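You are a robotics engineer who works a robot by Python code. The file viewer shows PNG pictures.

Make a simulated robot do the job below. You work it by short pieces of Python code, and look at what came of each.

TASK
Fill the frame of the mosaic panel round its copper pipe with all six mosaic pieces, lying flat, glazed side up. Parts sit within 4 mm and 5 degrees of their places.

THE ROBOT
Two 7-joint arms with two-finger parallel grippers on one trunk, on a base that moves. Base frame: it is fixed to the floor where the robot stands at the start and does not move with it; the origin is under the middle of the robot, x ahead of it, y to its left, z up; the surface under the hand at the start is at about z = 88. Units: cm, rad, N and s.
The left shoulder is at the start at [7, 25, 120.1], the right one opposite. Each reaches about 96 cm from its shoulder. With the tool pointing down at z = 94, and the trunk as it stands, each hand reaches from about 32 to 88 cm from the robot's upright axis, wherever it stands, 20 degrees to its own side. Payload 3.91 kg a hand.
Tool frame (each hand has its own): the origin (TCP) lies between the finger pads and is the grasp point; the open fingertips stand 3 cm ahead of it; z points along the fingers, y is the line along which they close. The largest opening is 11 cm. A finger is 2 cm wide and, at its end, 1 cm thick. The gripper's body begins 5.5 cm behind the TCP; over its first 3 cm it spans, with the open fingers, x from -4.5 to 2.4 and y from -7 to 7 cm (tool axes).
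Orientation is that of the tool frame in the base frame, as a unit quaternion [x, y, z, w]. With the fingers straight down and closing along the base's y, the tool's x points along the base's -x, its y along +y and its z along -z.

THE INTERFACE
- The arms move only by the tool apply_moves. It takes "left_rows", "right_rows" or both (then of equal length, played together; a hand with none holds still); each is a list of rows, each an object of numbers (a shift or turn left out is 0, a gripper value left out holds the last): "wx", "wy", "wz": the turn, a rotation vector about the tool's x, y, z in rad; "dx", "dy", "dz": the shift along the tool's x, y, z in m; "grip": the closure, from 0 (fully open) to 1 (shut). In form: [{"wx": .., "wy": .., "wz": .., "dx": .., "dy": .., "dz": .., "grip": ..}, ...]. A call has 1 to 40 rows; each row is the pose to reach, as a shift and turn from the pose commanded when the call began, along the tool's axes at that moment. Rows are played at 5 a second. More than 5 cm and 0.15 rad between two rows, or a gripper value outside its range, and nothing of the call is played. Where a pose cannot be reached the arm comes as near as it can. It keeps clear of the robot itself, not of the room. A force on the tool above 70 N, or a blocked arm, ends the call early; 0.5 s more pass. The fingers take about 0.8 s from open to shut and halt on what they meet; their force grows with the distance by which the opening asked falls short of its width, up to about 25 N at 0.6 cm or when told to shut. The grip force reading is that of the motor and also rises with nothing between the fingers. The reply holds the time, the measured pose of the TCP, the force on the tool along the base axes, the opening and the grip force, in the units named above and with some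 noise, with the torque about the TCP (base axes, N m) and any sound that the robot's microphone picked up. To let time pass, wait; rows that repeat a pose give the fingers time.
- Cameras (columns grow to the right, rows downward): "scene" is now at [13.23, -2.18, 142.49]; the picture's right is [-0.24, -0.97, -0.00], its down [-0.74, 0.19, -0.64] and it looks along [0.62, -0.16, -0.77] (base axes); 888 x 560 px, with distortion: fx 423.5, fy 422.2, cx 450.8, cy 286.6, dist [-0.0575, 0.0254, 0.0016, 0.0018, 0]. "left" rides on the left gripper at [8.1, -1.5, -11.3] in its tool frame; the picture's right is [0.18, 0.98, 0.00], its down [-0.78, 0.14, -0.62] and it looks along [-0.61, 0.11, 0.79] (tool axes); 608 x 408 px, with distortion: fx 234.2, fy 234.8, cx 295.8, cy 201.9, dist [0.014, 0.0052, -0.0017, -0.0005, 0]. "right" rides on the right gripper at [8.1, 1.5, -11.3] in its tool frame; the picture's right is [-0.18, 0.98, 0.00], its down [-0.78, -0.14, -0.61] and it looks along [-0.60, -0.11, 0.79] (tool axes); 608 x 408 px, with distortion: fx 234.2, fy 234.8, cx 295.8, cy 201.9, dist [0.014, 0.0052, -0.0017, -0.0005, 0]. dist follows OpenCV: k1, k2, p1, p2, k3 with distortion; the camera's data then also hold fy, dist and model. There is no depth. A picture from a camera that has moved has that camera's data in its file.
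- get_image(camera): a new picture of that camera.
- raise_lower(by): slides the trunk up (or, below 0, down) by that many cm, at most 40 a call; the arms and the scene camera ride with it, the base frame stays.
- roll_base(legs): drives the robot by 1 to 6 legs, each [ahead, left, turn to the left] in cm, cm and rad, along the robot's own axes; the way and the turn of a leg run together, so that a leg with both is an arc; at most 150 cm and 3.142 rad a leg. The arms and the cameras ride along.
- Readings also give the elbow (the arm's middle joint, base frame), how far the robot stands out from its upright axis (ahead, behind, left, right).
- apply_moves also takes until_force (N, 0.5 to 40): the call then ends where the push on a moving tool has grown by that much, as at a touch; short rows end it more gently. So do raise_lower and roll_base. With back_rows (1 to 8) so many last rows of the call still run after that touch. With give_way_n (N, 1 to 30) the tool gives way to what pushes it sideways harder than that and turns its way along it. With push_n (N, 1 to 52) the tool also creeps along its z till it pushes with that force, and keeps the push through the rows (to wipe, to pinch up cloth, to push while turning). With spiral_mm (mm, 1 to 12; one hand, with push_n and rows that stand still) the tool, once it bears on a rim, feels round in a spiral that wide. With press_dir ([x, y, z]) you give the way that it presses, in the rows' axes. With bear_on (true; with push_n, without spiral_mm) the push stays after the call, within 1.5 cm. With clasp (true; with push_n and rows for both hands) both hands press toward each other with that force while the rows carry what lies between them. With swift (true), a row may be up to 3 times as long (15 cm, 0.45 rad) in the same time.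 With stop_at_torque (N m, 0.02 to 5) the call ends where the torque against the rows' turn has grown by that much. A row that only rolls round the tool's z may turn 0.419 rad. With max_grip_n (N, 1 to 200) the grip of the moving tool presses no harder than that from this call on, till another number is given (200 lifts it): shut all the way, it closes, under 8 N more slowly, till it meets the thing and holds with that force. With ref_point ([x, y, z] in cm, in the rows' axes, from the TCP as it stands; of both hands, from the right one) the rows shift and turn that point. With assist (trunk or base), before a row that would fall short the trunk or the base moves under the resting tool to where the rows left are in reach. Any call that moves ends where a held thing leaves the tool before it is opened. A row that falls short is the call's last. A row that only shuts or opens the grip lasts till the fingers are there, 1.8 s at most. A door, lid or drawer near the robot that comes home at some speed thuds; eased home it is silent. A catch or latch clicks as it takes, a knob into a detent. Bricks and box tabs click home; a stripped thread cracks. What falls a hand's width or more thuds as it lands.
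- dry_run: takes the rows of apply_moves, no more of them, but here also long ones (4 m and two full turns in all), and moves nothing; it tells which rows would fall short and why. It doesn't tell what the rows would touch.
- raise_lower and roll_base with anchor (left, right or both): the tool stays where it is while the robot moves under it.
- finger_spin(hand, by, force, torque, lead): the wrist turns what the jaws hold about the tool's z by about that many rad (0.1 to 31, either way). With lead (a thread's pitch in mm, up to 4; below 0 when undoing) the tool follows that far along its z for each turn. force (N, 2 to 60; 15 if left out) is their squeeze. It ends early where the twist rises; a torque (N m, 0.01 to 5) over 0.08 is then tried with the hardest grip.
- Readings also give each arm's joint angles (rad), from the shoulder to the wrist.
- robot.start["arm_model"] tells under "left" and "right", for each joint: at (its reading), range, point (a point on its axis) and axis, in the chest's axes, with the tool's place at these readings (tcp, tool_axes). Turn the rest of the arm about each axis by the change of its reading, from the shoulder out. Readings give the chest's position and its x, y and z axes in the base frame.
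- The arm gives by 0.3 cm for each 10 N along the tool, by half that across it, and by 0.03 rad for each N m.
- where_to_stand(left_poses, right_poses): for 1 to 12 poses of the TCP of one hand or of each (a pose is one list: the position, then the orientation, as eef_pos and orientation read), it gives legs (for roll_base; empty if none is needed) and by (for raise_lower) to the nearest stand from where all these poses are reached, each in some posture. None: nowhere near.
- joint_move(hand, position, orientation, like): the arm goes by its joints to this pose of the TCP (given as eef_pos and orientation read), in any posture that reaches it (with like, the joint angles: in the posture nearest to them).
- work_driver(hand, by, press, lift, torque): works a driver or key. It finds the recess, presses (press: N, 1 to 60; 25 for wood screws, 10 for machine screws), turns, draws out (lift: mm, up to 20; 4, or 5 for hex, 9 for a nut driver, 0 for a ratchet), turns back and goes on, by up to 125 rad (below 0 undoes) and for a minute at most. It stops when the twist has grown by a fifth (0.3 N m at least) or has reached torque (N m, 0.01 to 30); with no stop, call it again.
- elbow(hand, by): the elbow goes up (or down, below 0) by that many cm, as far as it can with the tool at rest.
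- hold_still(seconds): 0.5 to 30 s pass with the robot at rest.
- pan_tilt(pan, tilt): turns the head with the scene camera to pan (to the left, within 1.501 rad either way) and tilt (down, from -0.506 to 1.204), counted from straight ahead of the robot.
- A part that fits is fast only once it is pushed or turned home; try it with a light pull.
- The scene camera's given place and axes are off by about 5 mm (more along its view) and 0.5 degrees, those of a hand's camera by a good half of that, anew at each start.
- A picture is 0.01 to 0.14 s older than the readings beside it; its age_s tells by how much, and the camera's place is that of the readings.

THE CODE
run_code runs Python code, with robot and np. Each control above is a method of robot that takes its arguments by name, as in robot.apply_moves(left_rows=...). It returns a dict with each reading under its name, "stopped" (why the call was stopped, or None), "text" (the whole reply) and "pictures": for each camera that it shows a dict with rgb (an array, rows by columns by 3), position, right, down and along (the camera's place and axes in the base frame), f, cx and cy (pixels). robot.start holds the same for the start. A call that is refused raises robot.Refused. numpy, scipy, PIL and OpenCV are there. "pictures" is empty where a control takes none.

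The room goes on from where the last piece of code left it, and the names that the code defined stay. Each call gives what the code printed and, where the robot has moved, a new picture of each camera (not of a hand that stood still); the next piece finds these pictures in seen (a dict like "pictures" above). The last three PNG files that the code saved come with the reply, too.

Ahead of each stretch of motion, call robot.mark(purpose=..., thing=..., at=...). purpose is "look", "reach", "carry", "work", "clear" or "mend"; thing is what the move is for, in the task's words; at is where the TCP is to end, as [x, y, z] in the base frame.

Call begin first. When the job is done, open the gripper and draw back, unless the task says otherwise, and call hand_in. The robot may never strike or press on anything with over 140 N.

Request:
begin()

```text
The code runs in /workdir/runs/start0.
t: 0.0
left_eef_pos: [60.74, -0.18, 121.01]
left_orientation: [-0.001, 1.0, 0.0, 0.0]
left_contact_force: [0.8, 0.0, -0.5]
left_ft_torque: [0.01, 0.02, -0.01]
left_gripper_width: 11.03
left_grasp_force: 0.0
left_joint angles: [1.66, 0.185, -1.152, 1.37, 1.571, -2.012, 1.204]
left_elbow: [46.12, 30.47, 124.46]
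right_eef_pos: [43.55, -43.11, 116.48]
right_orientation: [-0.001, 1.0, -0.001, -0.001]
right_contact_force: [0.1, 0.4, 0.3]
right_ft_torque: [-0.03, -0.01, -0.01]
right_gripper_width: 10.99
right_grasp_force: 0.1
right_joint angles: [1.403, 1.358, -0.925, 2.056, -1.368, 2.011, -2.412]
right_elbow: [16.93, -63.96, 119.48]
trunk travel left (down, up): [-63.6, 30.4]
robot x, y, heading: [0.0, -0.04, -0.002]
stands out: [66.0, 29.0, 38.5, 71.8]
chest position: [0.53, -0.2, 120.11]
chest axes: [[1.0, 0.0, -0.0037], [0.0, 1.0, 0.0017], [0.0037, -0.0017, 1.0]]
head pan, tilt: [-0.246, 0.871]
at 0 s; pictures: scene, right, left
```

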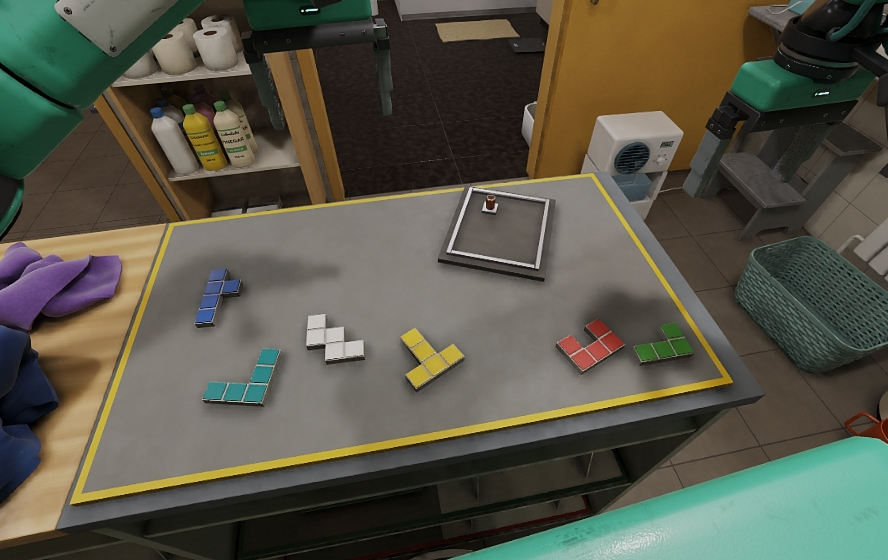

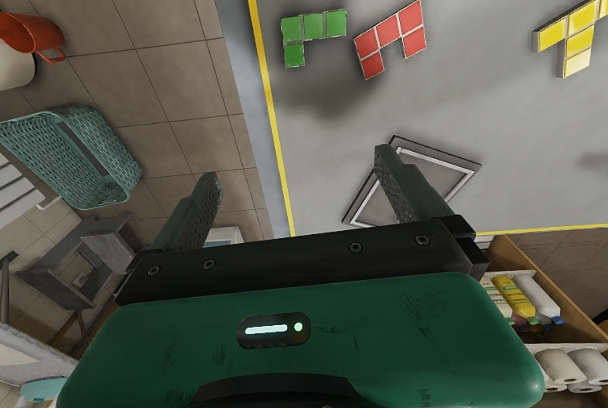

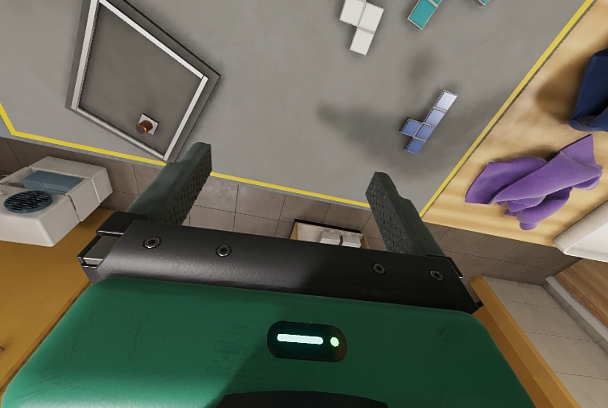

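```python
import cv2, json
from PIL import Image
S=robot.start
print(S.keys())
for k,p in S['pictures'].items():
    print(k,{a:(b if a!='rgb' else b.shape) for a,b in p.items()})
print(S['arm_model'])
sc=S['pictures']['scene']['rgb']
Image.fromarray(sc[160:300,420:580]).resize((1120,980),Image.BICUBIC).save('a.png')
Image.fromarray(sc[250:420,180:480]).resize((1500,850),Image.BICUBIC).save('b.png')
Image.fromarray(sc[300:390,540:720]).resize((1260,630),Image.BICUBIC).save('c.png')
```

```text
dict_keys(['stopped', 'text', 't', 'left_eef_pos', 'left_orientation', 'left_contact_force', 'left_ft_torque', 'left_gripper_width', 'left_grasp_force', 'left_joint angles', 'left_elbow', 'right_eef_pos', 'right_orientation', 'right_contact_force', 'right_ft_torque', 'right_gripper_width', 'right_grasp_force', 'right_joint angles', 'right_elbow', 'trunk travel left (down, up)', 'robot x, y, heading', 'stands out', 'chest position', 'chest axes', 'head pan, tilt', 'pictures', 'arm_model'])
scene {'position': array([ 13.23,  -2.18, 142.49]), 'right': array([-2.437e-01, -9.698e-01, -7.000e-04]), 'down': array([-0.7442,  0.1875, -0.6411]), 'along': array([ 0.6219, -0.1557, -0.7674]), 'f': 423.5, 'cx': 450.8, 'cy': 286.6, 'fy': 422.2, 'dist': array([-0.0575,  0.0254,  0.0016,  0.0018,  0.    ]), 'model': 'radial', 'age_s': 0.111, 'rgb': (560, 888, 3)}
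right {'position': array([ 35.64, -41.73, 127.9 ]), 'right': array([ 1.763e-01,  9.843e-01, -8.000e-04]), 'down': array([ 0.7776, -0.1388,  0.6132]), 'along': array([ 0.6035, -0.1087, -0.7899]), 'f': 234.2, 'cx': 295.8, 'cy': 201.9, 'fy': 234.8, 'dist': array([ 0.014 ,  0.0052, -0.0017, -0.0005,  0.    ]), 'model': 'radial', 'age_s': 0.099, 'rgb': (408, 608, 3)}
left {'position': array([ 52.58,  -1.55, 132.41]), 'right': array([-0.1784,  0.984 ,  0.0014]), 'down': array([0.7765, 0.1399, 0.6144]), 'along': array([ 0.6043,  0.1107, -0.789 ]), 'f': 234.2, 'cx': 295.8, 'cy': 201.9, 'fy': 234.8, 'dist': array([ 0.014 ,  0.0052, -0.0017, -0.0005,  0.    ]), 'model': 'radial', 'age_s': 0.094, 'rgb': (408, 608, 3)}
{'left': {'at': [1.65963, 0.18431, -1.15244, 1.36973, 1.5701, -2.01219, 1.20393], 'range': [[-1.15192, 2.96706], [-0.40143, 2.56563], [-2.56563, 2.56563], [0.03491, 2.51327], [-2.86234, 2.86234], [-2.00713, 2.00713], [-3.00197, 3.00197]], 'point': [[6.56, 17.64, 0.03], [6.56, 25.2, 0.02], [18.3, 27.4, 1.1], [45.97, 30.74, 4.48], [51.65, 21.48, 9.59], [59.76, 0.28, 20.44], [59.79, 0.26, 14.94]], 'axis': [[0.0, -1.0, 0.0017], [-0.0924, 0.0017, 0.9957], [-0.9789, -0.1835, -0.0905], [0.1586, -0.4008, -0.9023], [-0.3222, 0.8429, -0.431], [-0.9332, -0.3593, -0.0051], [-0.0063, 0.0022, 1.0]], 'slides': [False, False, False, False, False, False, False], 'tcp': [59.88, 0.23, 1.44], 'tool_axes': [[-1.0, -0.0006, -0.0063], [-0.0006, 1.0, -0.0022], [0.0063, -0.0022, -1.0]]}, 'right': {'at': [1.40359, 1.35856, -0.92468, 2.0553, -1.36799, 2.01044, -2.41257], 'range': [[-1.15192, 2.96706], [-0.40143, 2.56563], [-2.56563, 2.56563], [0.03491, 2.51327], [-2.86234, 2.86234], [-2.00713, 2.00713], [-3.00197, 3.00197]], 'point': [[6.56, -17.24, 0.09], [6.56, -24.8, 0.1], [9.05, -36.53, -0.29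], [16.6, -63.57, -0.27], [25.73, -57.98, 5.17], [42.62, -42.76, 15.95], [42.66, -42.78, 10.45]], 'axis': [[0.0, -1.0, 0.0017], [-0.1628, -0.0016, -0.9867], [0.2078, -0.9776, -0.0326], [-0.4508, -0.1253, 0.8838], [0.6714, 0.6049, 0.4282], [-0.667, 0.7451, -0.0067], [0.0066, -0.0031, -1.0]], 'slides': [False, False, False, False, False, False, False], 'tcp': [42.75, -42.82, -3.05], 'tool_axes': [[-1.0, -0.0012, -0.0066], [-0.0012, 1.0, -0.0031], [0.0066, -0.0031, -1.0]]}}
at 0 s; pictures: a.png, b.png, c.png
```

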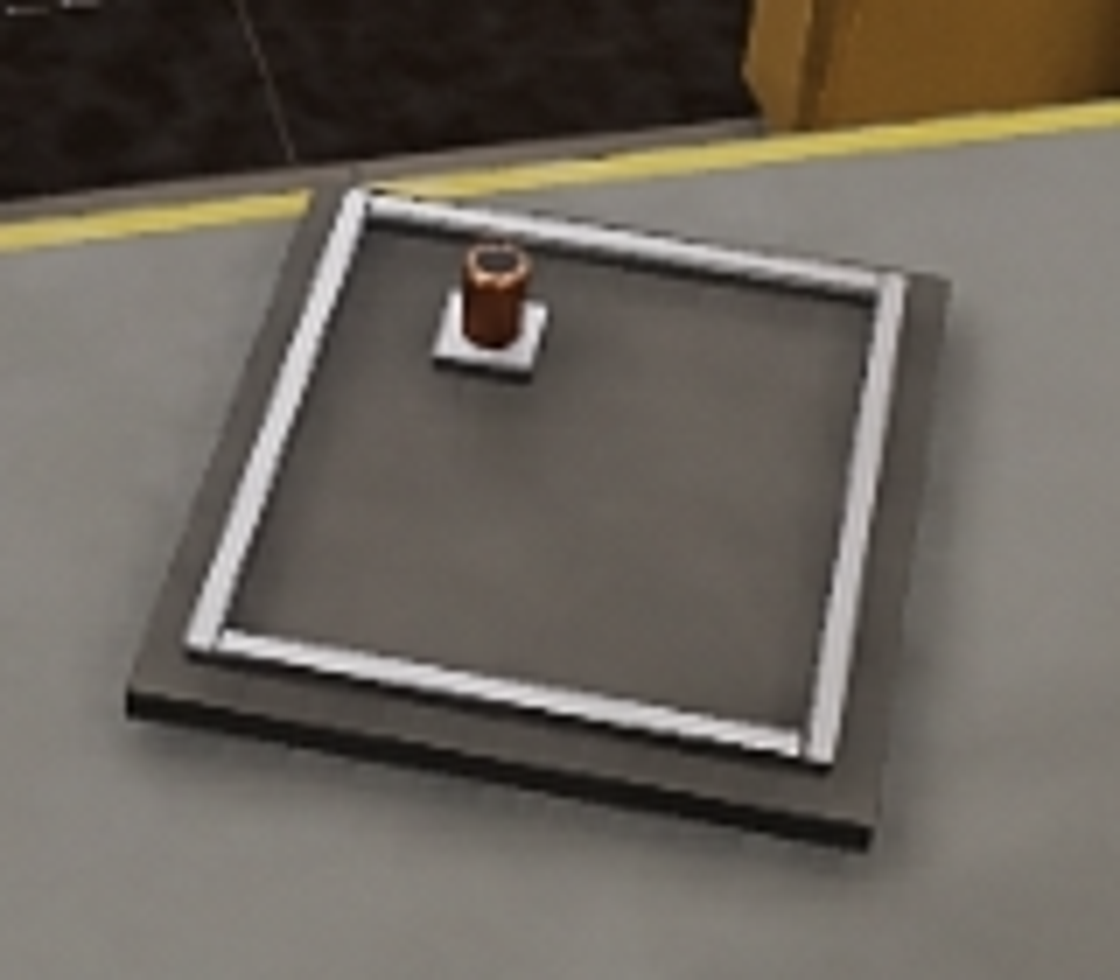

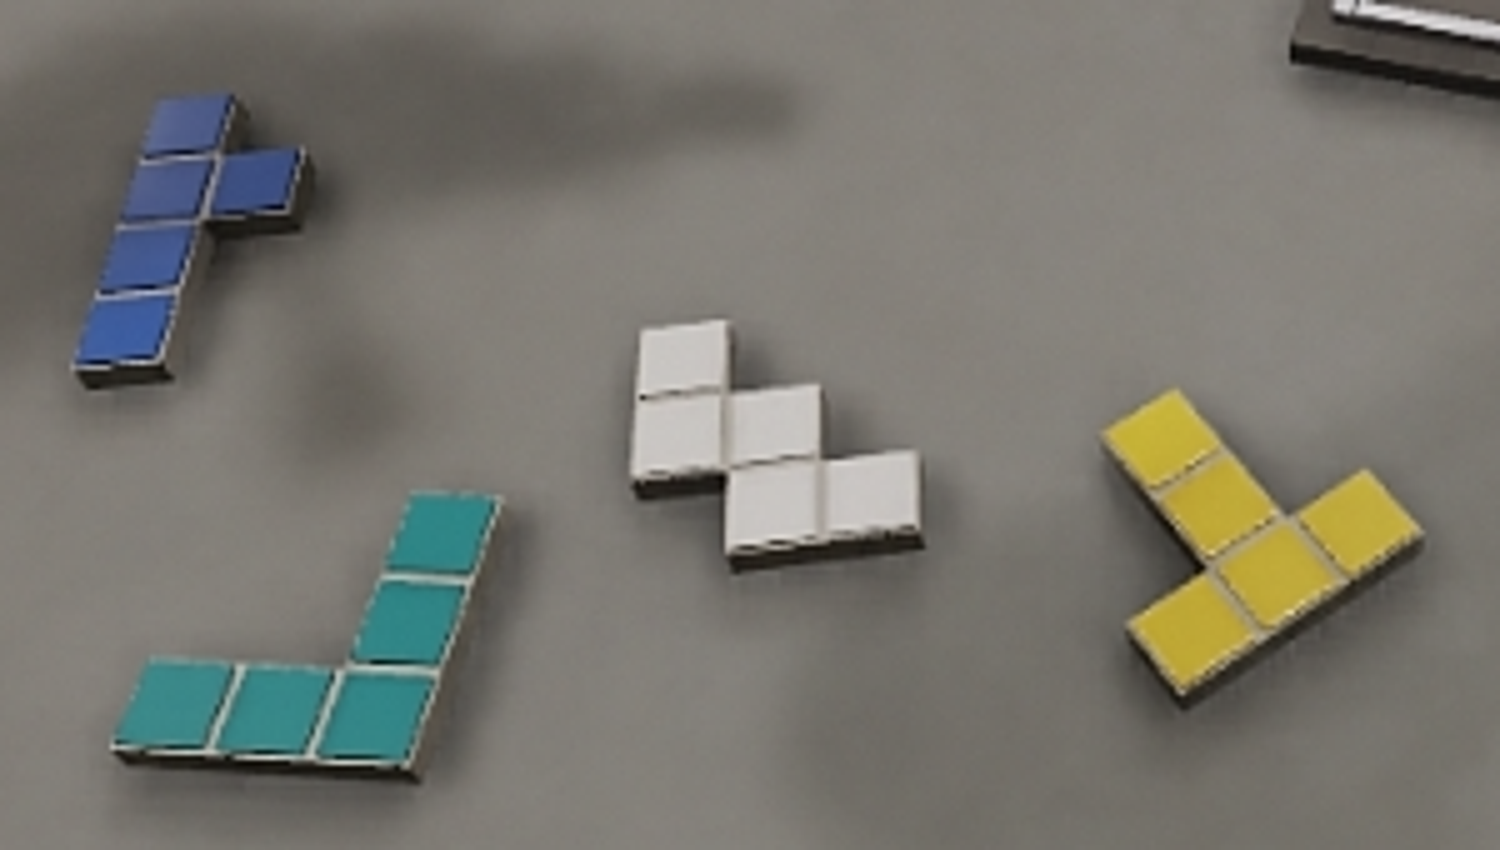

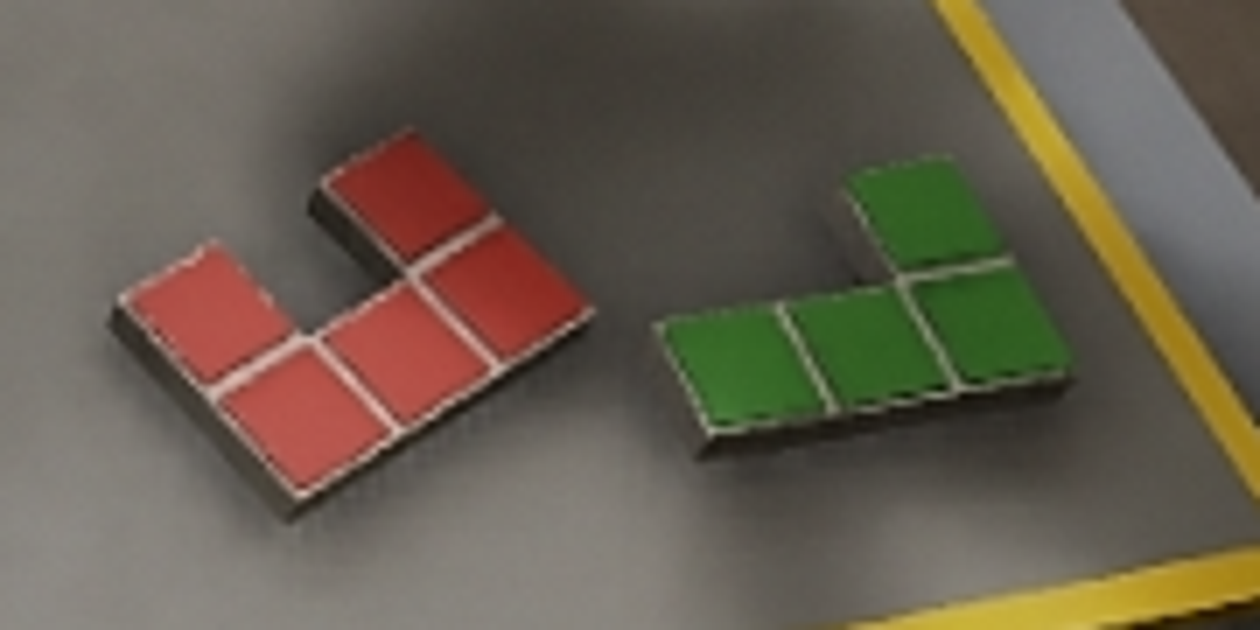

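```python
from scipy.spatial.transform import Rotation as Rot
from scipy.optimize import least_squares
def camR(p): return np.array([p['right'],p['down'],p['along']],float)
def K(p): return np.array([[p['f'],0,p['cx']],[0,p['fy'],p['cy']],[0,0,1.]])
def proj(p,P):
    P=np.asarray(P,float); sh=P.shape[:-1]
    c=(P.reshape(-1,3)-p['position'])@camR(p).T
    x=c[:,0]/c[:,2]; y=c[:,1]/c[:,2]
    k1,k2,p1,p2,k3=p['dist']; r=x*x+y*y
    g=1+k1*r+k2*r*r+k3*r**3
    xd=x*g+2*p1*x*y+p2*(r+2*x*x); yd=y*g+p1*(r+2*y*y)+2*p2*x*y
    return np.stack([p['f']*xd+p['cx'],p['fy']*yd+p['cy']],-1).reshape(*sh,2)
def ray(p,uv):
    uv=np.asarray(uv,float).reshape(-1,1,2)
    n=cv2.undistortPointsIter(uv,K(p),np.asarray(p['dist'],float),None,None,(3,50,1e-9)).reshape(-1,2)
    d=np.c_[n,np.ones(len(n))]@camR(p)
    return d/np.linalg.norm(d,axis=1)[:,None]
def unproj(p,uv,z):
    d=ray(p,uv); t=(z-p['position'][2])/d[:,2]
    return p['position']+d*t[:,None]
def topdown(p,z,x0,x1,y0,y1,s=20,img=None):
    # up = +x, left = +y
    xs=x1-(np.arange(int((x1-x0)*s))+.5)/s; ys=y1-(np.arange(int((y1-y0)*s))+.5)/s
    X,Y=np.meshgrid(xs,ys,indexing='ij')
    uv=proj(p,np.stack([X,Y,np.full_like(X,z)],-1)).astype(np.float32)
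    return cv2.remap(p['rgb'] if img is None else img,uv[...,0],uv[...,1],cv2.INTER_CUBIC)
def avgimg(cam,n=6):
    ps=[]
    for i in range(n):
        r=robot.get_image(camera=cam); ps.append(r['pictures'][cam])
    p=dict(ps[-1]); p['rgb']=np.clip(np.mean([q['rgb'].astype(float) for q in ps],0)+.5,0,255).astype(np.uint8)
    for k in ['position','right','down','along']: p[k]=np.mean([q[k] for q in ps],0)
    return p
r=robot.get_image(camera='scene'); print(r.keys(), r['text'])
P0={c:avgimg(c) for c in ['scene','left','right']}
for c in P0: print(c,P0[c]['position'],P0[c]['along'])
Image.fromarray(topdown(P0['scene'],89,25,90,-60,40,15)).save('a.png')
Image.fromarray(topdown(P0['left'],89,25,90,-60,40,15)).save('b.png')
Image.fromarray(topdown(P0['right'],89,25,90,-60,40,15)).save('c.png')
```

```text
dict_keys(['stopped', 'text', 'taken', 'pictures']) taken
scene [ 13.23  -2.18 142.49] [ 0.6219 -0.1557 -0.7674]
left [ 52.58  -1.55 132.41] [ 0.6043  0.1107 -0.789 ]
right [ 35.64 -41.73 127.9 ] [ 0.6035 -0.1087 -0.7899]
at 0 s; pictures: a.png, b.png, c.png
```

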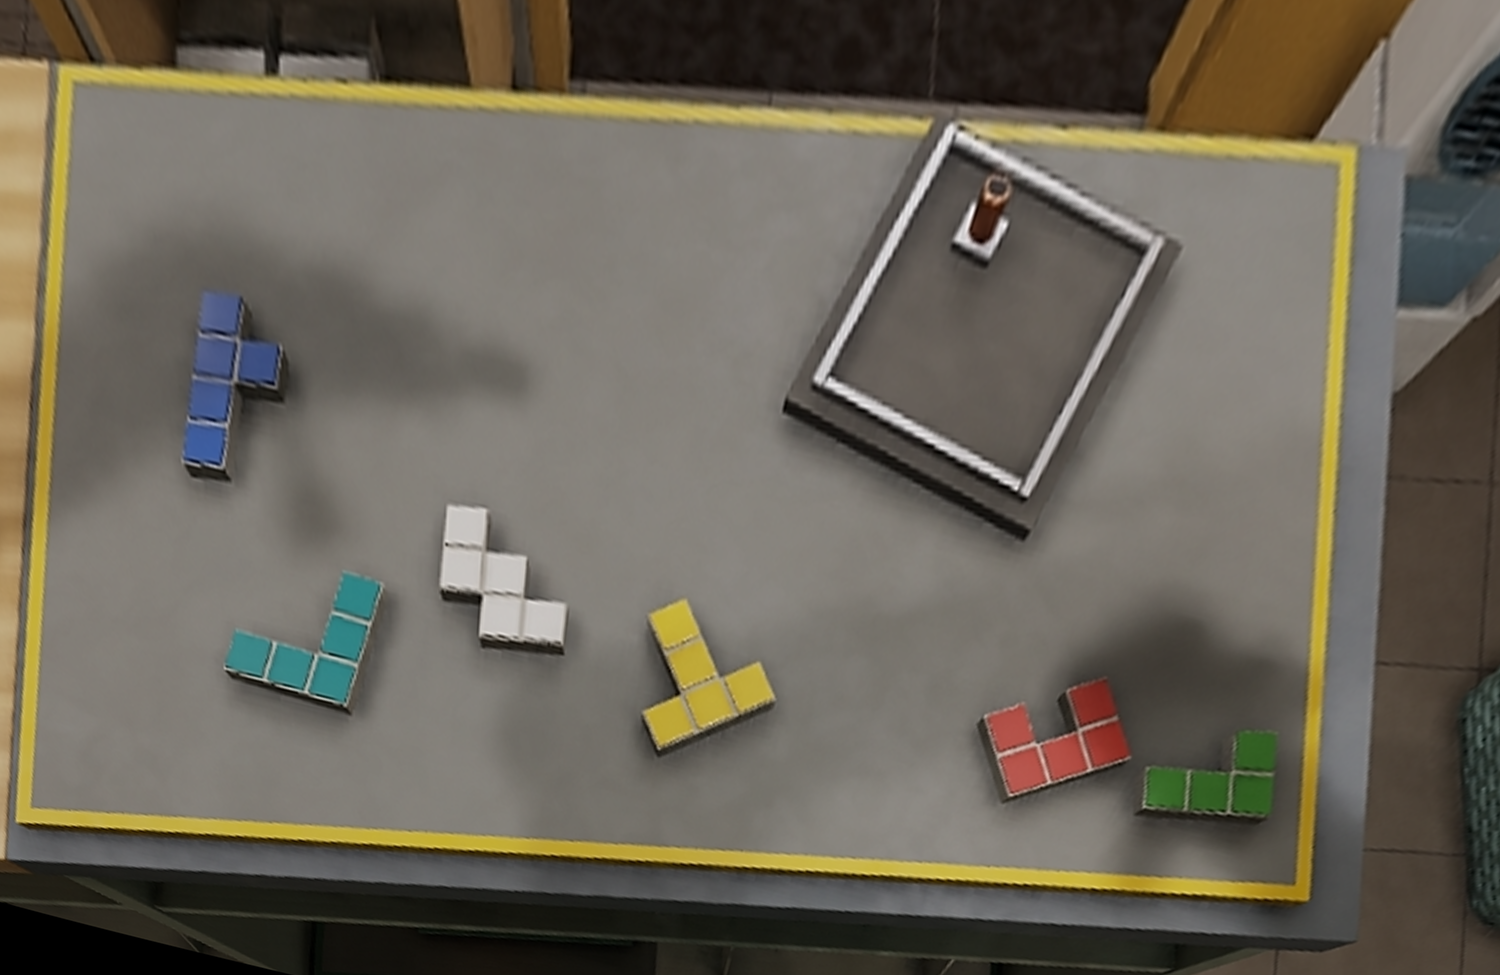

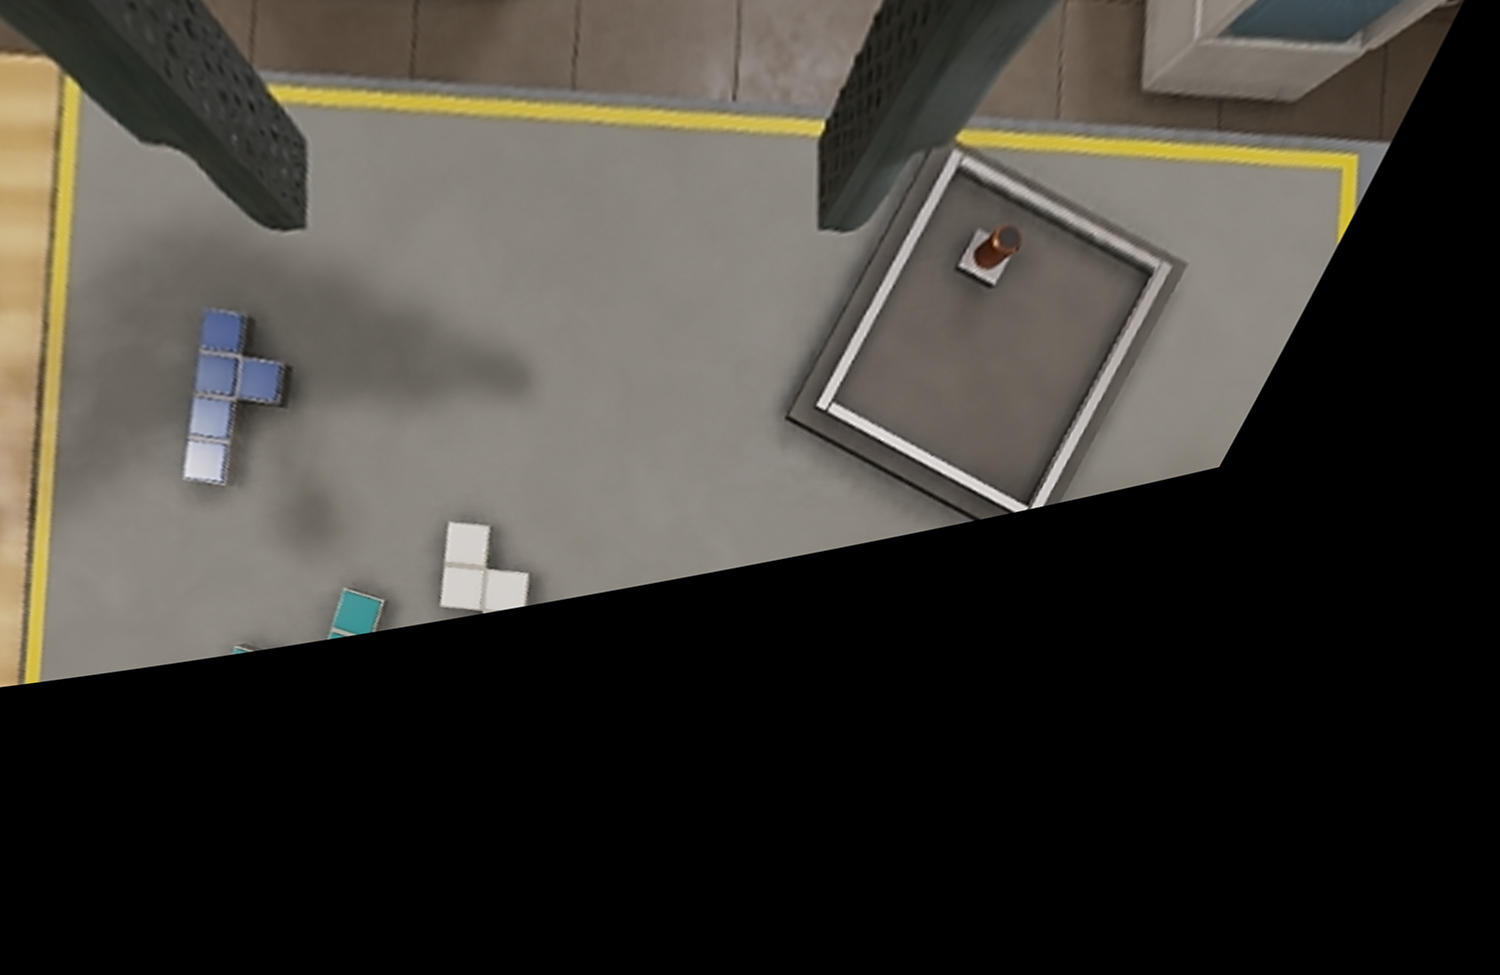

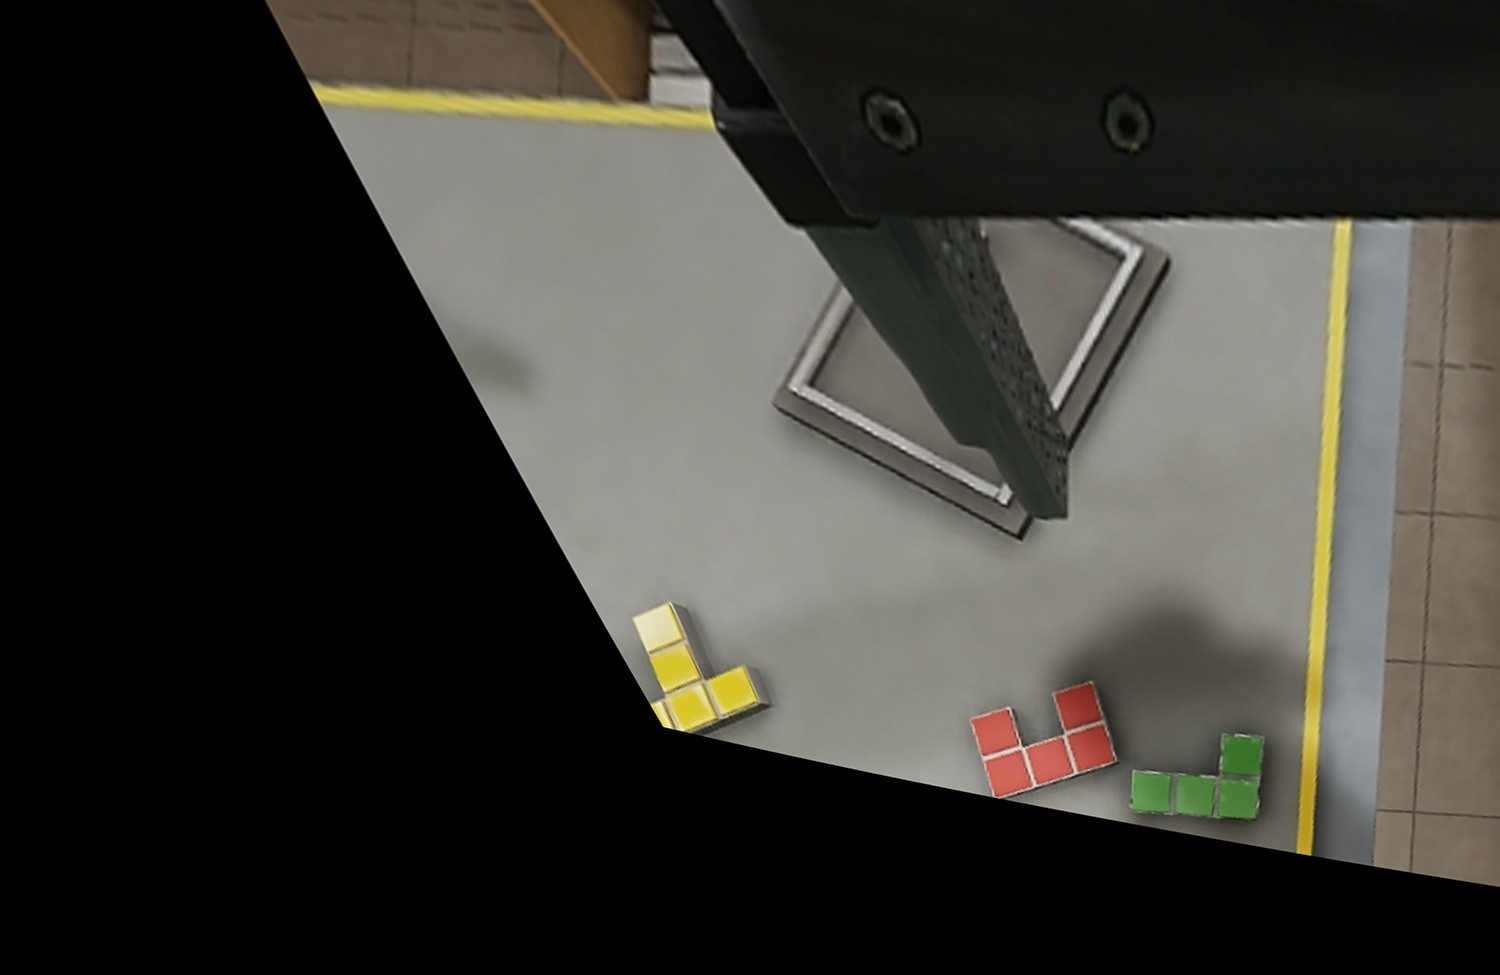

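```python
SH={'Y':[(0,0),(1,0),(2,0),(3,0),(1,1)],'V':[(0,2),(1,2),(2,2),(2,1),(2,0)],'W':[(0,0),(1,0),(1,1),(2,1),(2,2)],
'T':[(0,1),(1,1),(2,0),(2,1),(2,2)],'U':[(0,0),(1,0),(1,1),(1,2),(0,2)],'L':[(1,0),(1,1),(1,2),(0,2)]}
def rotc(c,k):
    for _ in range(k): c=[(-b,a) for a,b in c]   # ccw as seen from above
    return c
def solve(pipe,NR=6,NC=5):
    pl={}
    for n,c in SH.items():
        pl[n]=[]
        for k in range(4):
            cc=rotc(c,k)
            for dr in range(-6,12):
                for dc in range(-6,12):
                    q=[(a+dr,b+dc) for a,b in cc]
                    if all(0<=a<NR and 0<=b<NC and (a,b)!=pipe for a,b in q): pl[n].append((k,dr,dc,q))
    sols=[]
    def rec(free,rem,cur):
        if not rem: sols.append(dict(cur)); return
        f=min(free)
        for n in rem:
            for p in pl[n]:
                if f in p[3] and all(x in free for x in p[3]):
                    rec(free-set(p[3]),[m for m in rem if m!=n],cur+[(n,p)])
    rec({(a,b) for a in range(NR) for b in range(NC)}-{pipe},list(SH),[])
    return sols
sols=solve((1,1))
for s in sols:
    g=[['o']*5 for _ in range(6)]
    for n,p in s.items():
        for a,b in p[3]: g[a][b]=n
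    print('\n'.join(' '.join(r) for r in g)); print({n:p[:3] for n,p in s.items()}); print()
Image.fromarray(P0['left']['rgb'][0:180,50:240]).resize((1140,1080),Image.BICUBIC).save('a.png')
Image.fromarray(P0['right']['rgb'][0:100,260:440]).resize((1440,800),Image.BICUBIC).save('b.png')
Image.fromarray(P0['right']['rgb'][0:240,330:608]).resize((1390,1200),Image.BICUBIC).save('c.png')
```

```text
V V V L L
V o U U L
V W W U L
W W U U T
W Y T T T
Y Y Y Y T
{'V': (2, 2, 2), 'L': (1, 2, 3), 'U': (1, 3, 2), 'W': (3, 2, 2), 'T': (1, 5, 2), 'Y': (1, 5, 0)}
at 0 s; pictures: a.png, b.png, c.png
```

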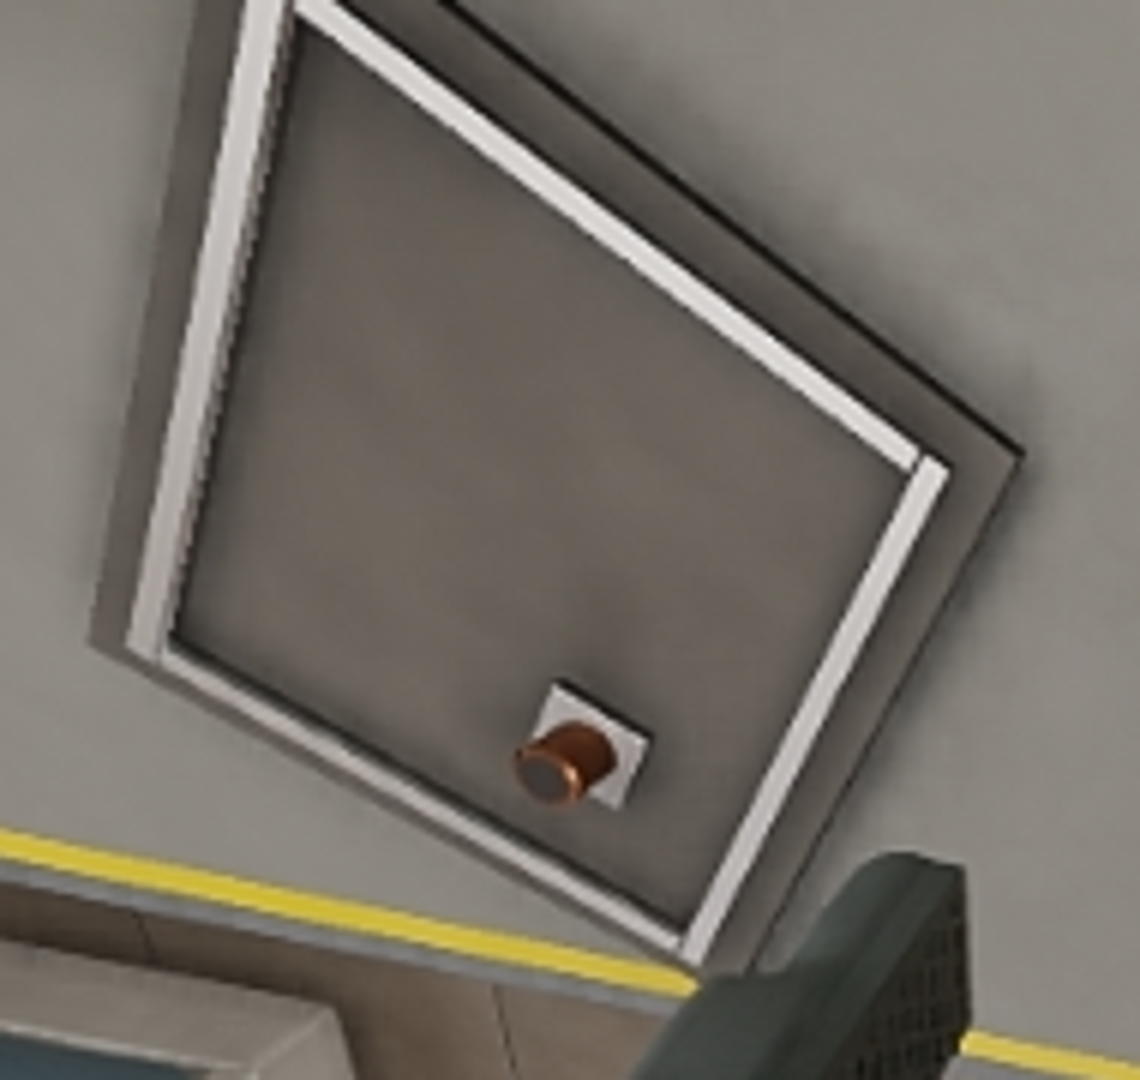

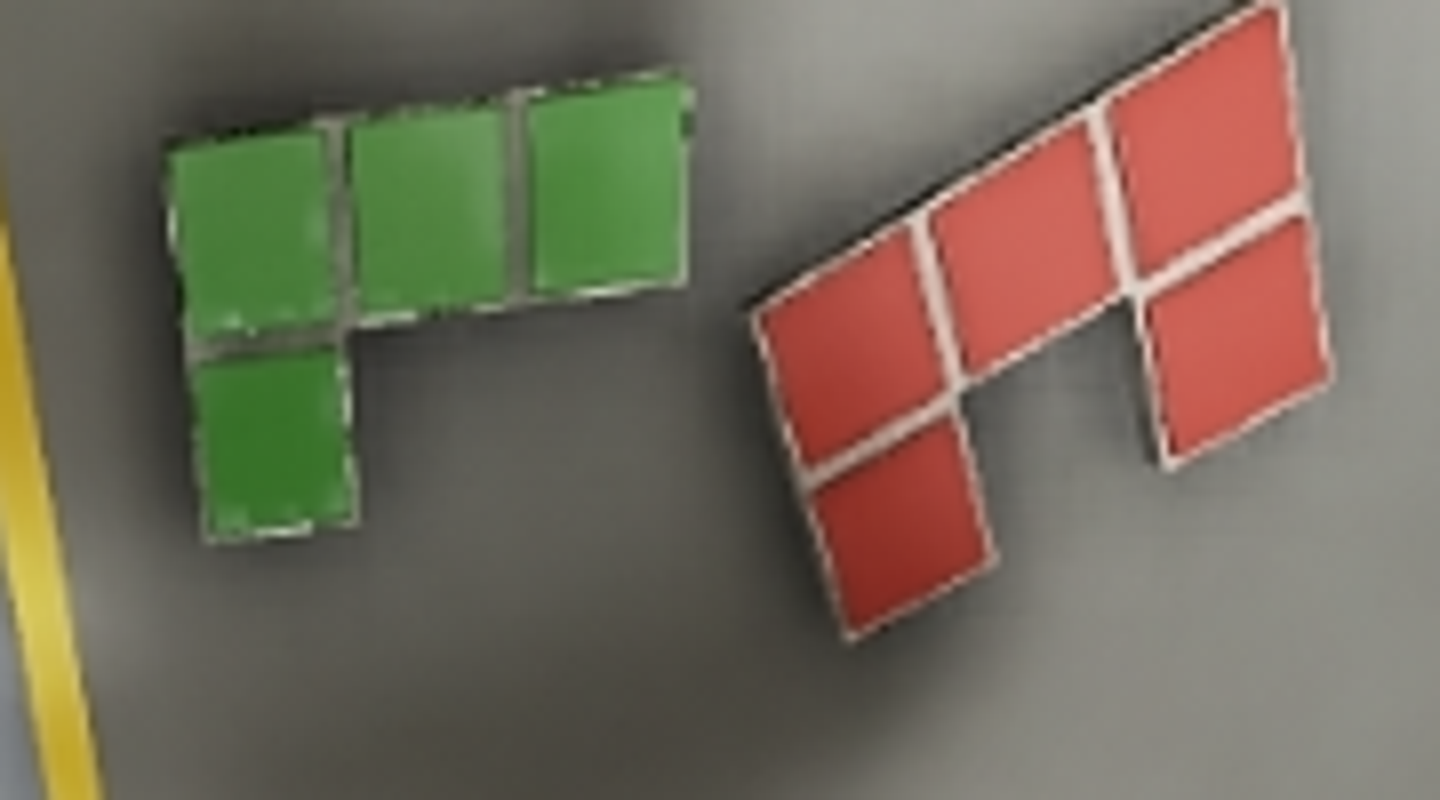

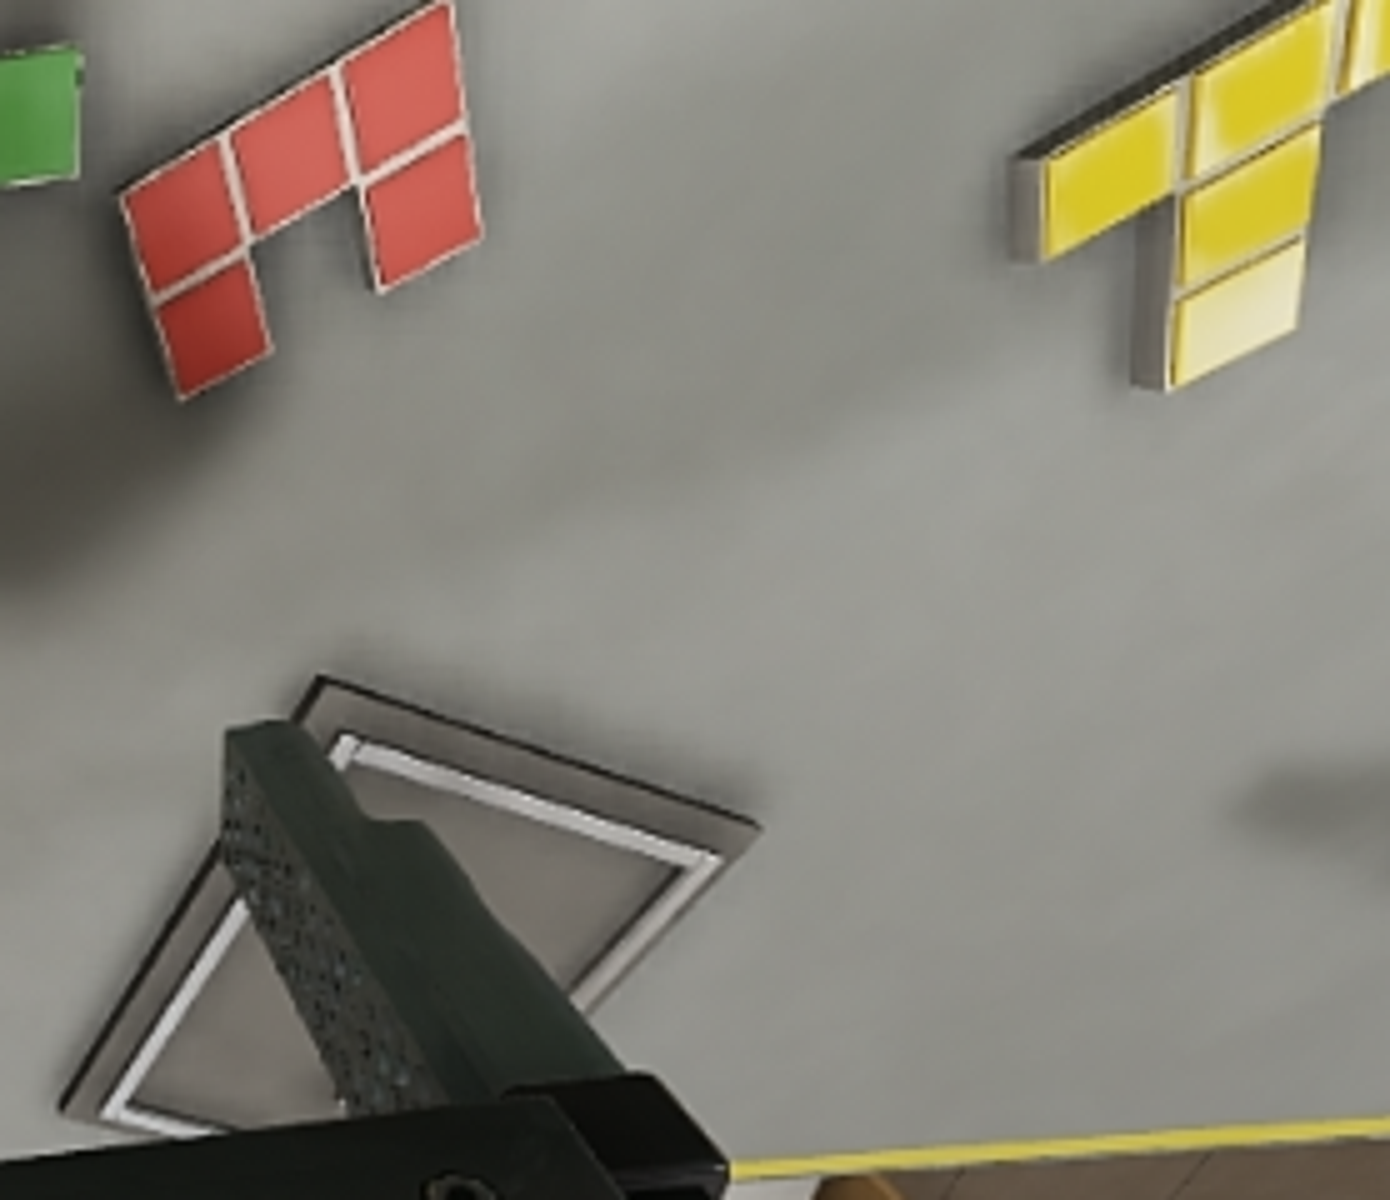

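```python
def tri(obs):
    A=np.zeros((3,3));b=np.zeros(3);L=[]
    for p,uv in obs:
        d=ray(p,uv)[0];M=np.eye(3)-np.outer(d,d);A+=M;b+=M@p['position'];L.append((M,p['position']))
    X=np.linalg.solve(A,b)
    return X.round(2),[round(float(np.linalg.norm(M@(X-o))),2) for M,o in L]
def cp(x0,y0,s): return lambda u,v:(x0+(u+.5)/s-.5,y0+(v+.5)/s-.5)
sa=cp(420,160,7); sb=cp(180,250,5); scc=cp(540,300,7); la=cp(50,0,6); rb=cp(260,0,8); rc=cp(330,0,5)
s_,l_,r_=P0['scene'],P0['left'],P0['right']
print('frame NL top',tri([(s_,sa(187,647)),(l_,la(950,470)),(r_,rc(724,858))]))
print('frame NR top',tri([(s_,sa(833,764)),(r_,rc(343,733))]))
print('frame FR top',tri([(s_,sa(906,275)),(l_,la(126,645)),(r_,rc(100,1117))]))
print('frame FL top',tri([(s_,sa(347,187)),(l_,la(699,968))]))
print('board NL top',tri([(s_,sa(127,688)),(l_,la(1022,457)),(r_,rc(762,829))]))
print('board NR top',tri([(s_,sa(874,825)),(r_,rc(326,682))]))
print('board NR bot',tri([(s_,sa(870,853)),(r_,rc(318,674))]))
print('pipe top',tri([(s_,sa(497,260)),(l_,la(547,775))]))
print('collar NL',tri([(s_,sa(432,357)),(l_,la(650,740))]))
print('collar NR',tri([(s_,sa(532,372)),(l_,la(555,686))]))
print('T tip top',tri([(s_,sb(1424,534)),(r_,rc(1040,158))]))
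print('T stem top',tri([(s_,sb(1177,388)),(r_,rc(1168,393))]))
print('U',tri([(s_,scc(597,312)),(r_,rb(750,315))]),tri([(s_,scc(296,502)),(r_,rb(1283,-3))]),tri([(s_,scc(116,297)),(r_,rb(1335,382))]))
for z in [88.5,88.75,89,89.25]: print(z,unproj(r_,rc(1132,385),z),unproj(r_,rc(1010,155),z),unproj(s_,sb(1186,711),z),unproj(s_,scc(290,522),z))
for z in [90,90.25,90.5]: print(z,unproj(r_,rc(1168,393),z),unproj(r_,rc(1040,158),z),unproj(s_,sb(1183,695),z),unproj(s_,scc(296,502),z))
```

```text
frame NL top (array([ 62.64, -13.85,  90.88]), [0.09, 0.16, 0.14])
frame NR top (array([ 55.4 , -27.7 ,  90.72]), [0.0, 0.0])
frame FR top (array([ 71.4 , -36.36,  91.13]), [0.22, 0.14, 0.12])
frame FL top (array([ 78.37, -22.2 ,  91.75]), [0.01, 0.01])
board NL top (array([ 62.21, -12.23,  90.14]), [0.17, 0.23, 0.16])
board NR top (array([ 53.76, -28.19,  90.16]), [0.03, 0.03])
board NR bot (array([ 53.76, -28.2 ,  89.26]), [0.06, 0.06])
pipe top (array([ 71.54, -24.24,  93.97]), [0.03, 0.03])
collar NL (array([ 71.12, -22.53,  91.43]), [0.02, 0.02])
collar NR (array([ 70.11, -24.99,  91.24]), [0.01, 0.01])
T tip top (array([ 42.87, -11.53,  89.93]), [0.09, 0.09])
T stem top (array([49.44, -5.68, 90.03]), [0.07, 0.07])
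U (array([ 39.06, -34.73,  90.02]), [0.14, 0.14]) (array([ 36.62, -26.72,  89.92]), [0.17, 0.17]) (array([ 41.83, -25.11,  90.05]), [0.08, 0.08])
88.5 [[49.63221542 -5.2752618  88.5       ]] [[ 42.9878293  -11.12853985  88.5       ]] [[39.74854024 -3.96141375 88.5       ]] [[ 36.68985949 -27.11882143  88.5       ]]
88.75 [[49.54343233 -5.50657359 88.75      ]] [[ 42.94120602 -11.32271155  88.75      ]] [[39.62574648 -3.95316494 88.75      ]] [[ 36.58122892 -27.00334253  88.75      ]]
89 [[49.45464924 -5.73788538 89.        ]] [[ 42.89458274 -11.51688325  89.        ]] [[39.50295272 -3.94491613 89.        ]] [[ 36.47259834 -26.88786364  89.        ]]
89.25 [[49.36586615 -5.96919717 89.25      ]] [[ 42.84795946 -11.71105495  89.25      ]] [[39.38015896 -3.93666731 89.25      ]] [[ 36.36396776 -26.77238475  89.25      ]]
90 [[49.52509091 -5.5993239  90.        ]] [[ 42.9305377  -11.53523084  90.        ]] [[39.4914634  -3.92524988 90.        ]] [[ 36.41730621 -26.73344668  90.        ]]
90.25 [[49.4335006 -5.8376529 90.25     ]] [[ 42.88244708 -11.73440477  90.25      ]] [[39.36638499 -3.91693758 90.25      ]] [[ 36.30686943 -26.61650323  90.25      ]]
90.5 [[49.34191029 -6.0759819  90.5       ]] [[ 42.83435646 -11.93357871  90.5       ]] [[39.24130657 -3.90862528 90.5       ]] [[ 36.19643265 -26.49955978  90.5       ]]
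at 0 s; pictures: none, as the robot has not moved
```

```python
from scipy.ndimage import map_coordinates, gaussian_filter1d
def R2(a): return np.array([[np.cos(a),-np.sin(a)],[np.sin(a),np.cos(a)]])
def tf(pose,xy,z):
    xy=np.asarray(xy,float)@R2(pose[2]).T+np.asarray(pose[:2]); 
    return np.concatenate([xy,np.broadcast_to(np.asarray(z,float)[...,None],xy.shape[:-1]+(1,))],-1)
def td(u,v): return np.array([90-v/15,40-u/15])
def fromtd(u,v,z):
    return unproj(s_,proj(s_,np.r_[td(u,v),89]),z)[0][:2]
G=dict(zt=88.8,h=1.2,p=2.8,a=1.23,Lu=8.55,Lv=7.15,w=0.7,hb=1.2,hf=0.8,bm=1.2,col=1.25,hc=0.8,
  tLu=24.5,tLv=42.5,tw=1.0)
G={k:np.array([v],float) for k,v in G.items()}
for n,(u,v,yaw) in dict(Y=(221,313,-6),V=(276,572,-16),W=(467,526,-4),T=(635,641,23),U=(1008,728,17),L=(1168,747,-3)).items():
    G['P'+n]=np.r_[fromtd(u,v,90),np.radians(yaw)]
G['F']=np.array([67.0,-25.1,np.radians(-28)])
G['tape']=np.r_[td(688,482),np.radians(-3.4)]
for c in ['scene','left','right']: G['cam_'+c]=np.zeros(6)
def corr(p,cam,g,vid=None):
    e=g['cam_'+cam]; q=dict(p); R=camR(p)
    pos=p['position']+e[:3]@R
    Rn=Rot.from_rotvec(e[3:]).as_matrix().T@R
    if vid is not None and 'v_'+vid in g:
        e=g['v_'+vid]; pos=pos+e[:3]; Rn=Rn@Rot.from_rotvec(e[3:]).as_matrix().T
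    q['position']=pos; q['right'],q['down'],q['along']=Rn; return q
def rect(cx,cy,hu,hv,n,m=0.8):
    # points, outward normals
    t=np.linspace(-m,m,n); o=np.ones(n); z=np.zeros(n)
    P=np.r_[np.c_[o*hu,t*hv],np.c_[-o*hu,t*hv],np.c_[t*hu,o*hv],np.c_[t*hu,-o*hv]]+[cx,cy]
    N=np.r_[np.c_[o,z],np.c_[-o,z],np.c_[z,o],np.c_[z,-o]]
    return P,N
def tilepts(n,g,k=4):
    p=g['p'][0];a=g['a'][0]
    L=[rect(-r*p,-c*p,a,a,k,0.6) for r,c in SH[n]]
    return np.concatenate([l[0] for l in L]),np.concatenate([l[1] for l in L])
def model(name,g):
    # -> 3D points, 3D normals (from the bright/coloured side to the other)
    f=lambda k:g[k][0]
    if name[0]=='P':
        P,N=tilepts(name[1],g); pose=g[name]; z=f('zt')+f('h')
    elif name[0]=='Q':
        P,N=tilepts(name[1],g); pose=g[name]; z=f('zt')+f('h')+f('hb')
    elif name[0]=='F':
        P1,N1=rect(0,0,f('Lu'),f('Lv'),16,0.9);P2,N2=rect(0,0,f('Lu')+f('w'),f('Lv')+f('w'),16,0.85)
        P=np.r_[P1,P2];N=np.r_[-N1,N2];pose=g[name];z=f('zt')+f('hb')+f('hf')
    elif name[0]=='C':
        P,N=rect(1.5*f('p'),f('p'),f('col'),f('col'),4,0.65);pose=g['F'+name[1:]];z=f('zt')+f('hb')+f('hc')
    elif name=='tape':
        P1,N1=rect(0,0,f('tLu')-f('tw')/2,f('tLv')-f('tw')/2,30,0.96);P2,N2=rect(0,0,f('tLu')+f('tw')/2,f('tLv')+f('tw')/2,30,0.96)
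        P=np.r_[P1,P2];N=np.r_[-N1,N2];pose=g['tape'];z=f('zt')
    return tf(pose,P,z),np.c_[N@R2(pose[2]).T,np.zeros(len(N))]
def chan(img,name):
    r,g,b=[img[...,i].astype(float) for i in range(3)]
    k=name[1] if name[0] in 'PQH' else name
    if k=='Y': return b-r
    if k=='V': return (g+b)/2-r
    if k in('T','tape'): return (r+g)/2-b
    if k=='U': return r-(g+b)/2
    if k=='L': return g-(r+b)/2
    return 0.3*r+0.59*g+0.11*b
def overlay(q,pts,box=None,s=5,extra=None):
    uv=proj(q,pts)
    H,W=q['rgb'].shape[:2]
    if box is None: box=(max(0,int(uv[:,0].min())-12),max(0,int(uv[:,1].min())-12),min(W,int(uv[:,0].max())+12),min(H,int(uv[:,1].max())+12))
    x0,y0,x1,y1=box
    im=cv2.resize(q['rgb'][y0:y1,x0:x1],None,fx=s,fy=s,interpolation=cv2.INTER_CUBIC)
    for u,v in uv:
        if abs(u)<3000 and abs(v)<3000: cv2.circle(im,(int(round((u-x0+.5)*s-.5)),int(round((v-y0+.5)*s-.5))),2,(255,0,255),-1)
    if extra is not None:
        for u,v in extra: cv2.circle(im,(int(round((u-x0+.5)*s-.5)),int(round((v-y0+.5)*s-.5))),1,(0,255,0),-1)
    return im
allp=np.concatenate([model(n,G)[0] for n in ['F','C','tape']+['P'+k for k in SH]])
Image.fromarray(overlay(s_,allp,(60,160,760,520),2)).save('a.png')
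Image.fromarray(overlay(l_,allp,(0,0,608,260),2)).save('b.png')
Image.fromarray(overlay(r_,allp,(200,0,608,260),3)).save('c.png')
```

```text
at 0 s; pictures: a.png, b.png, c.png
```

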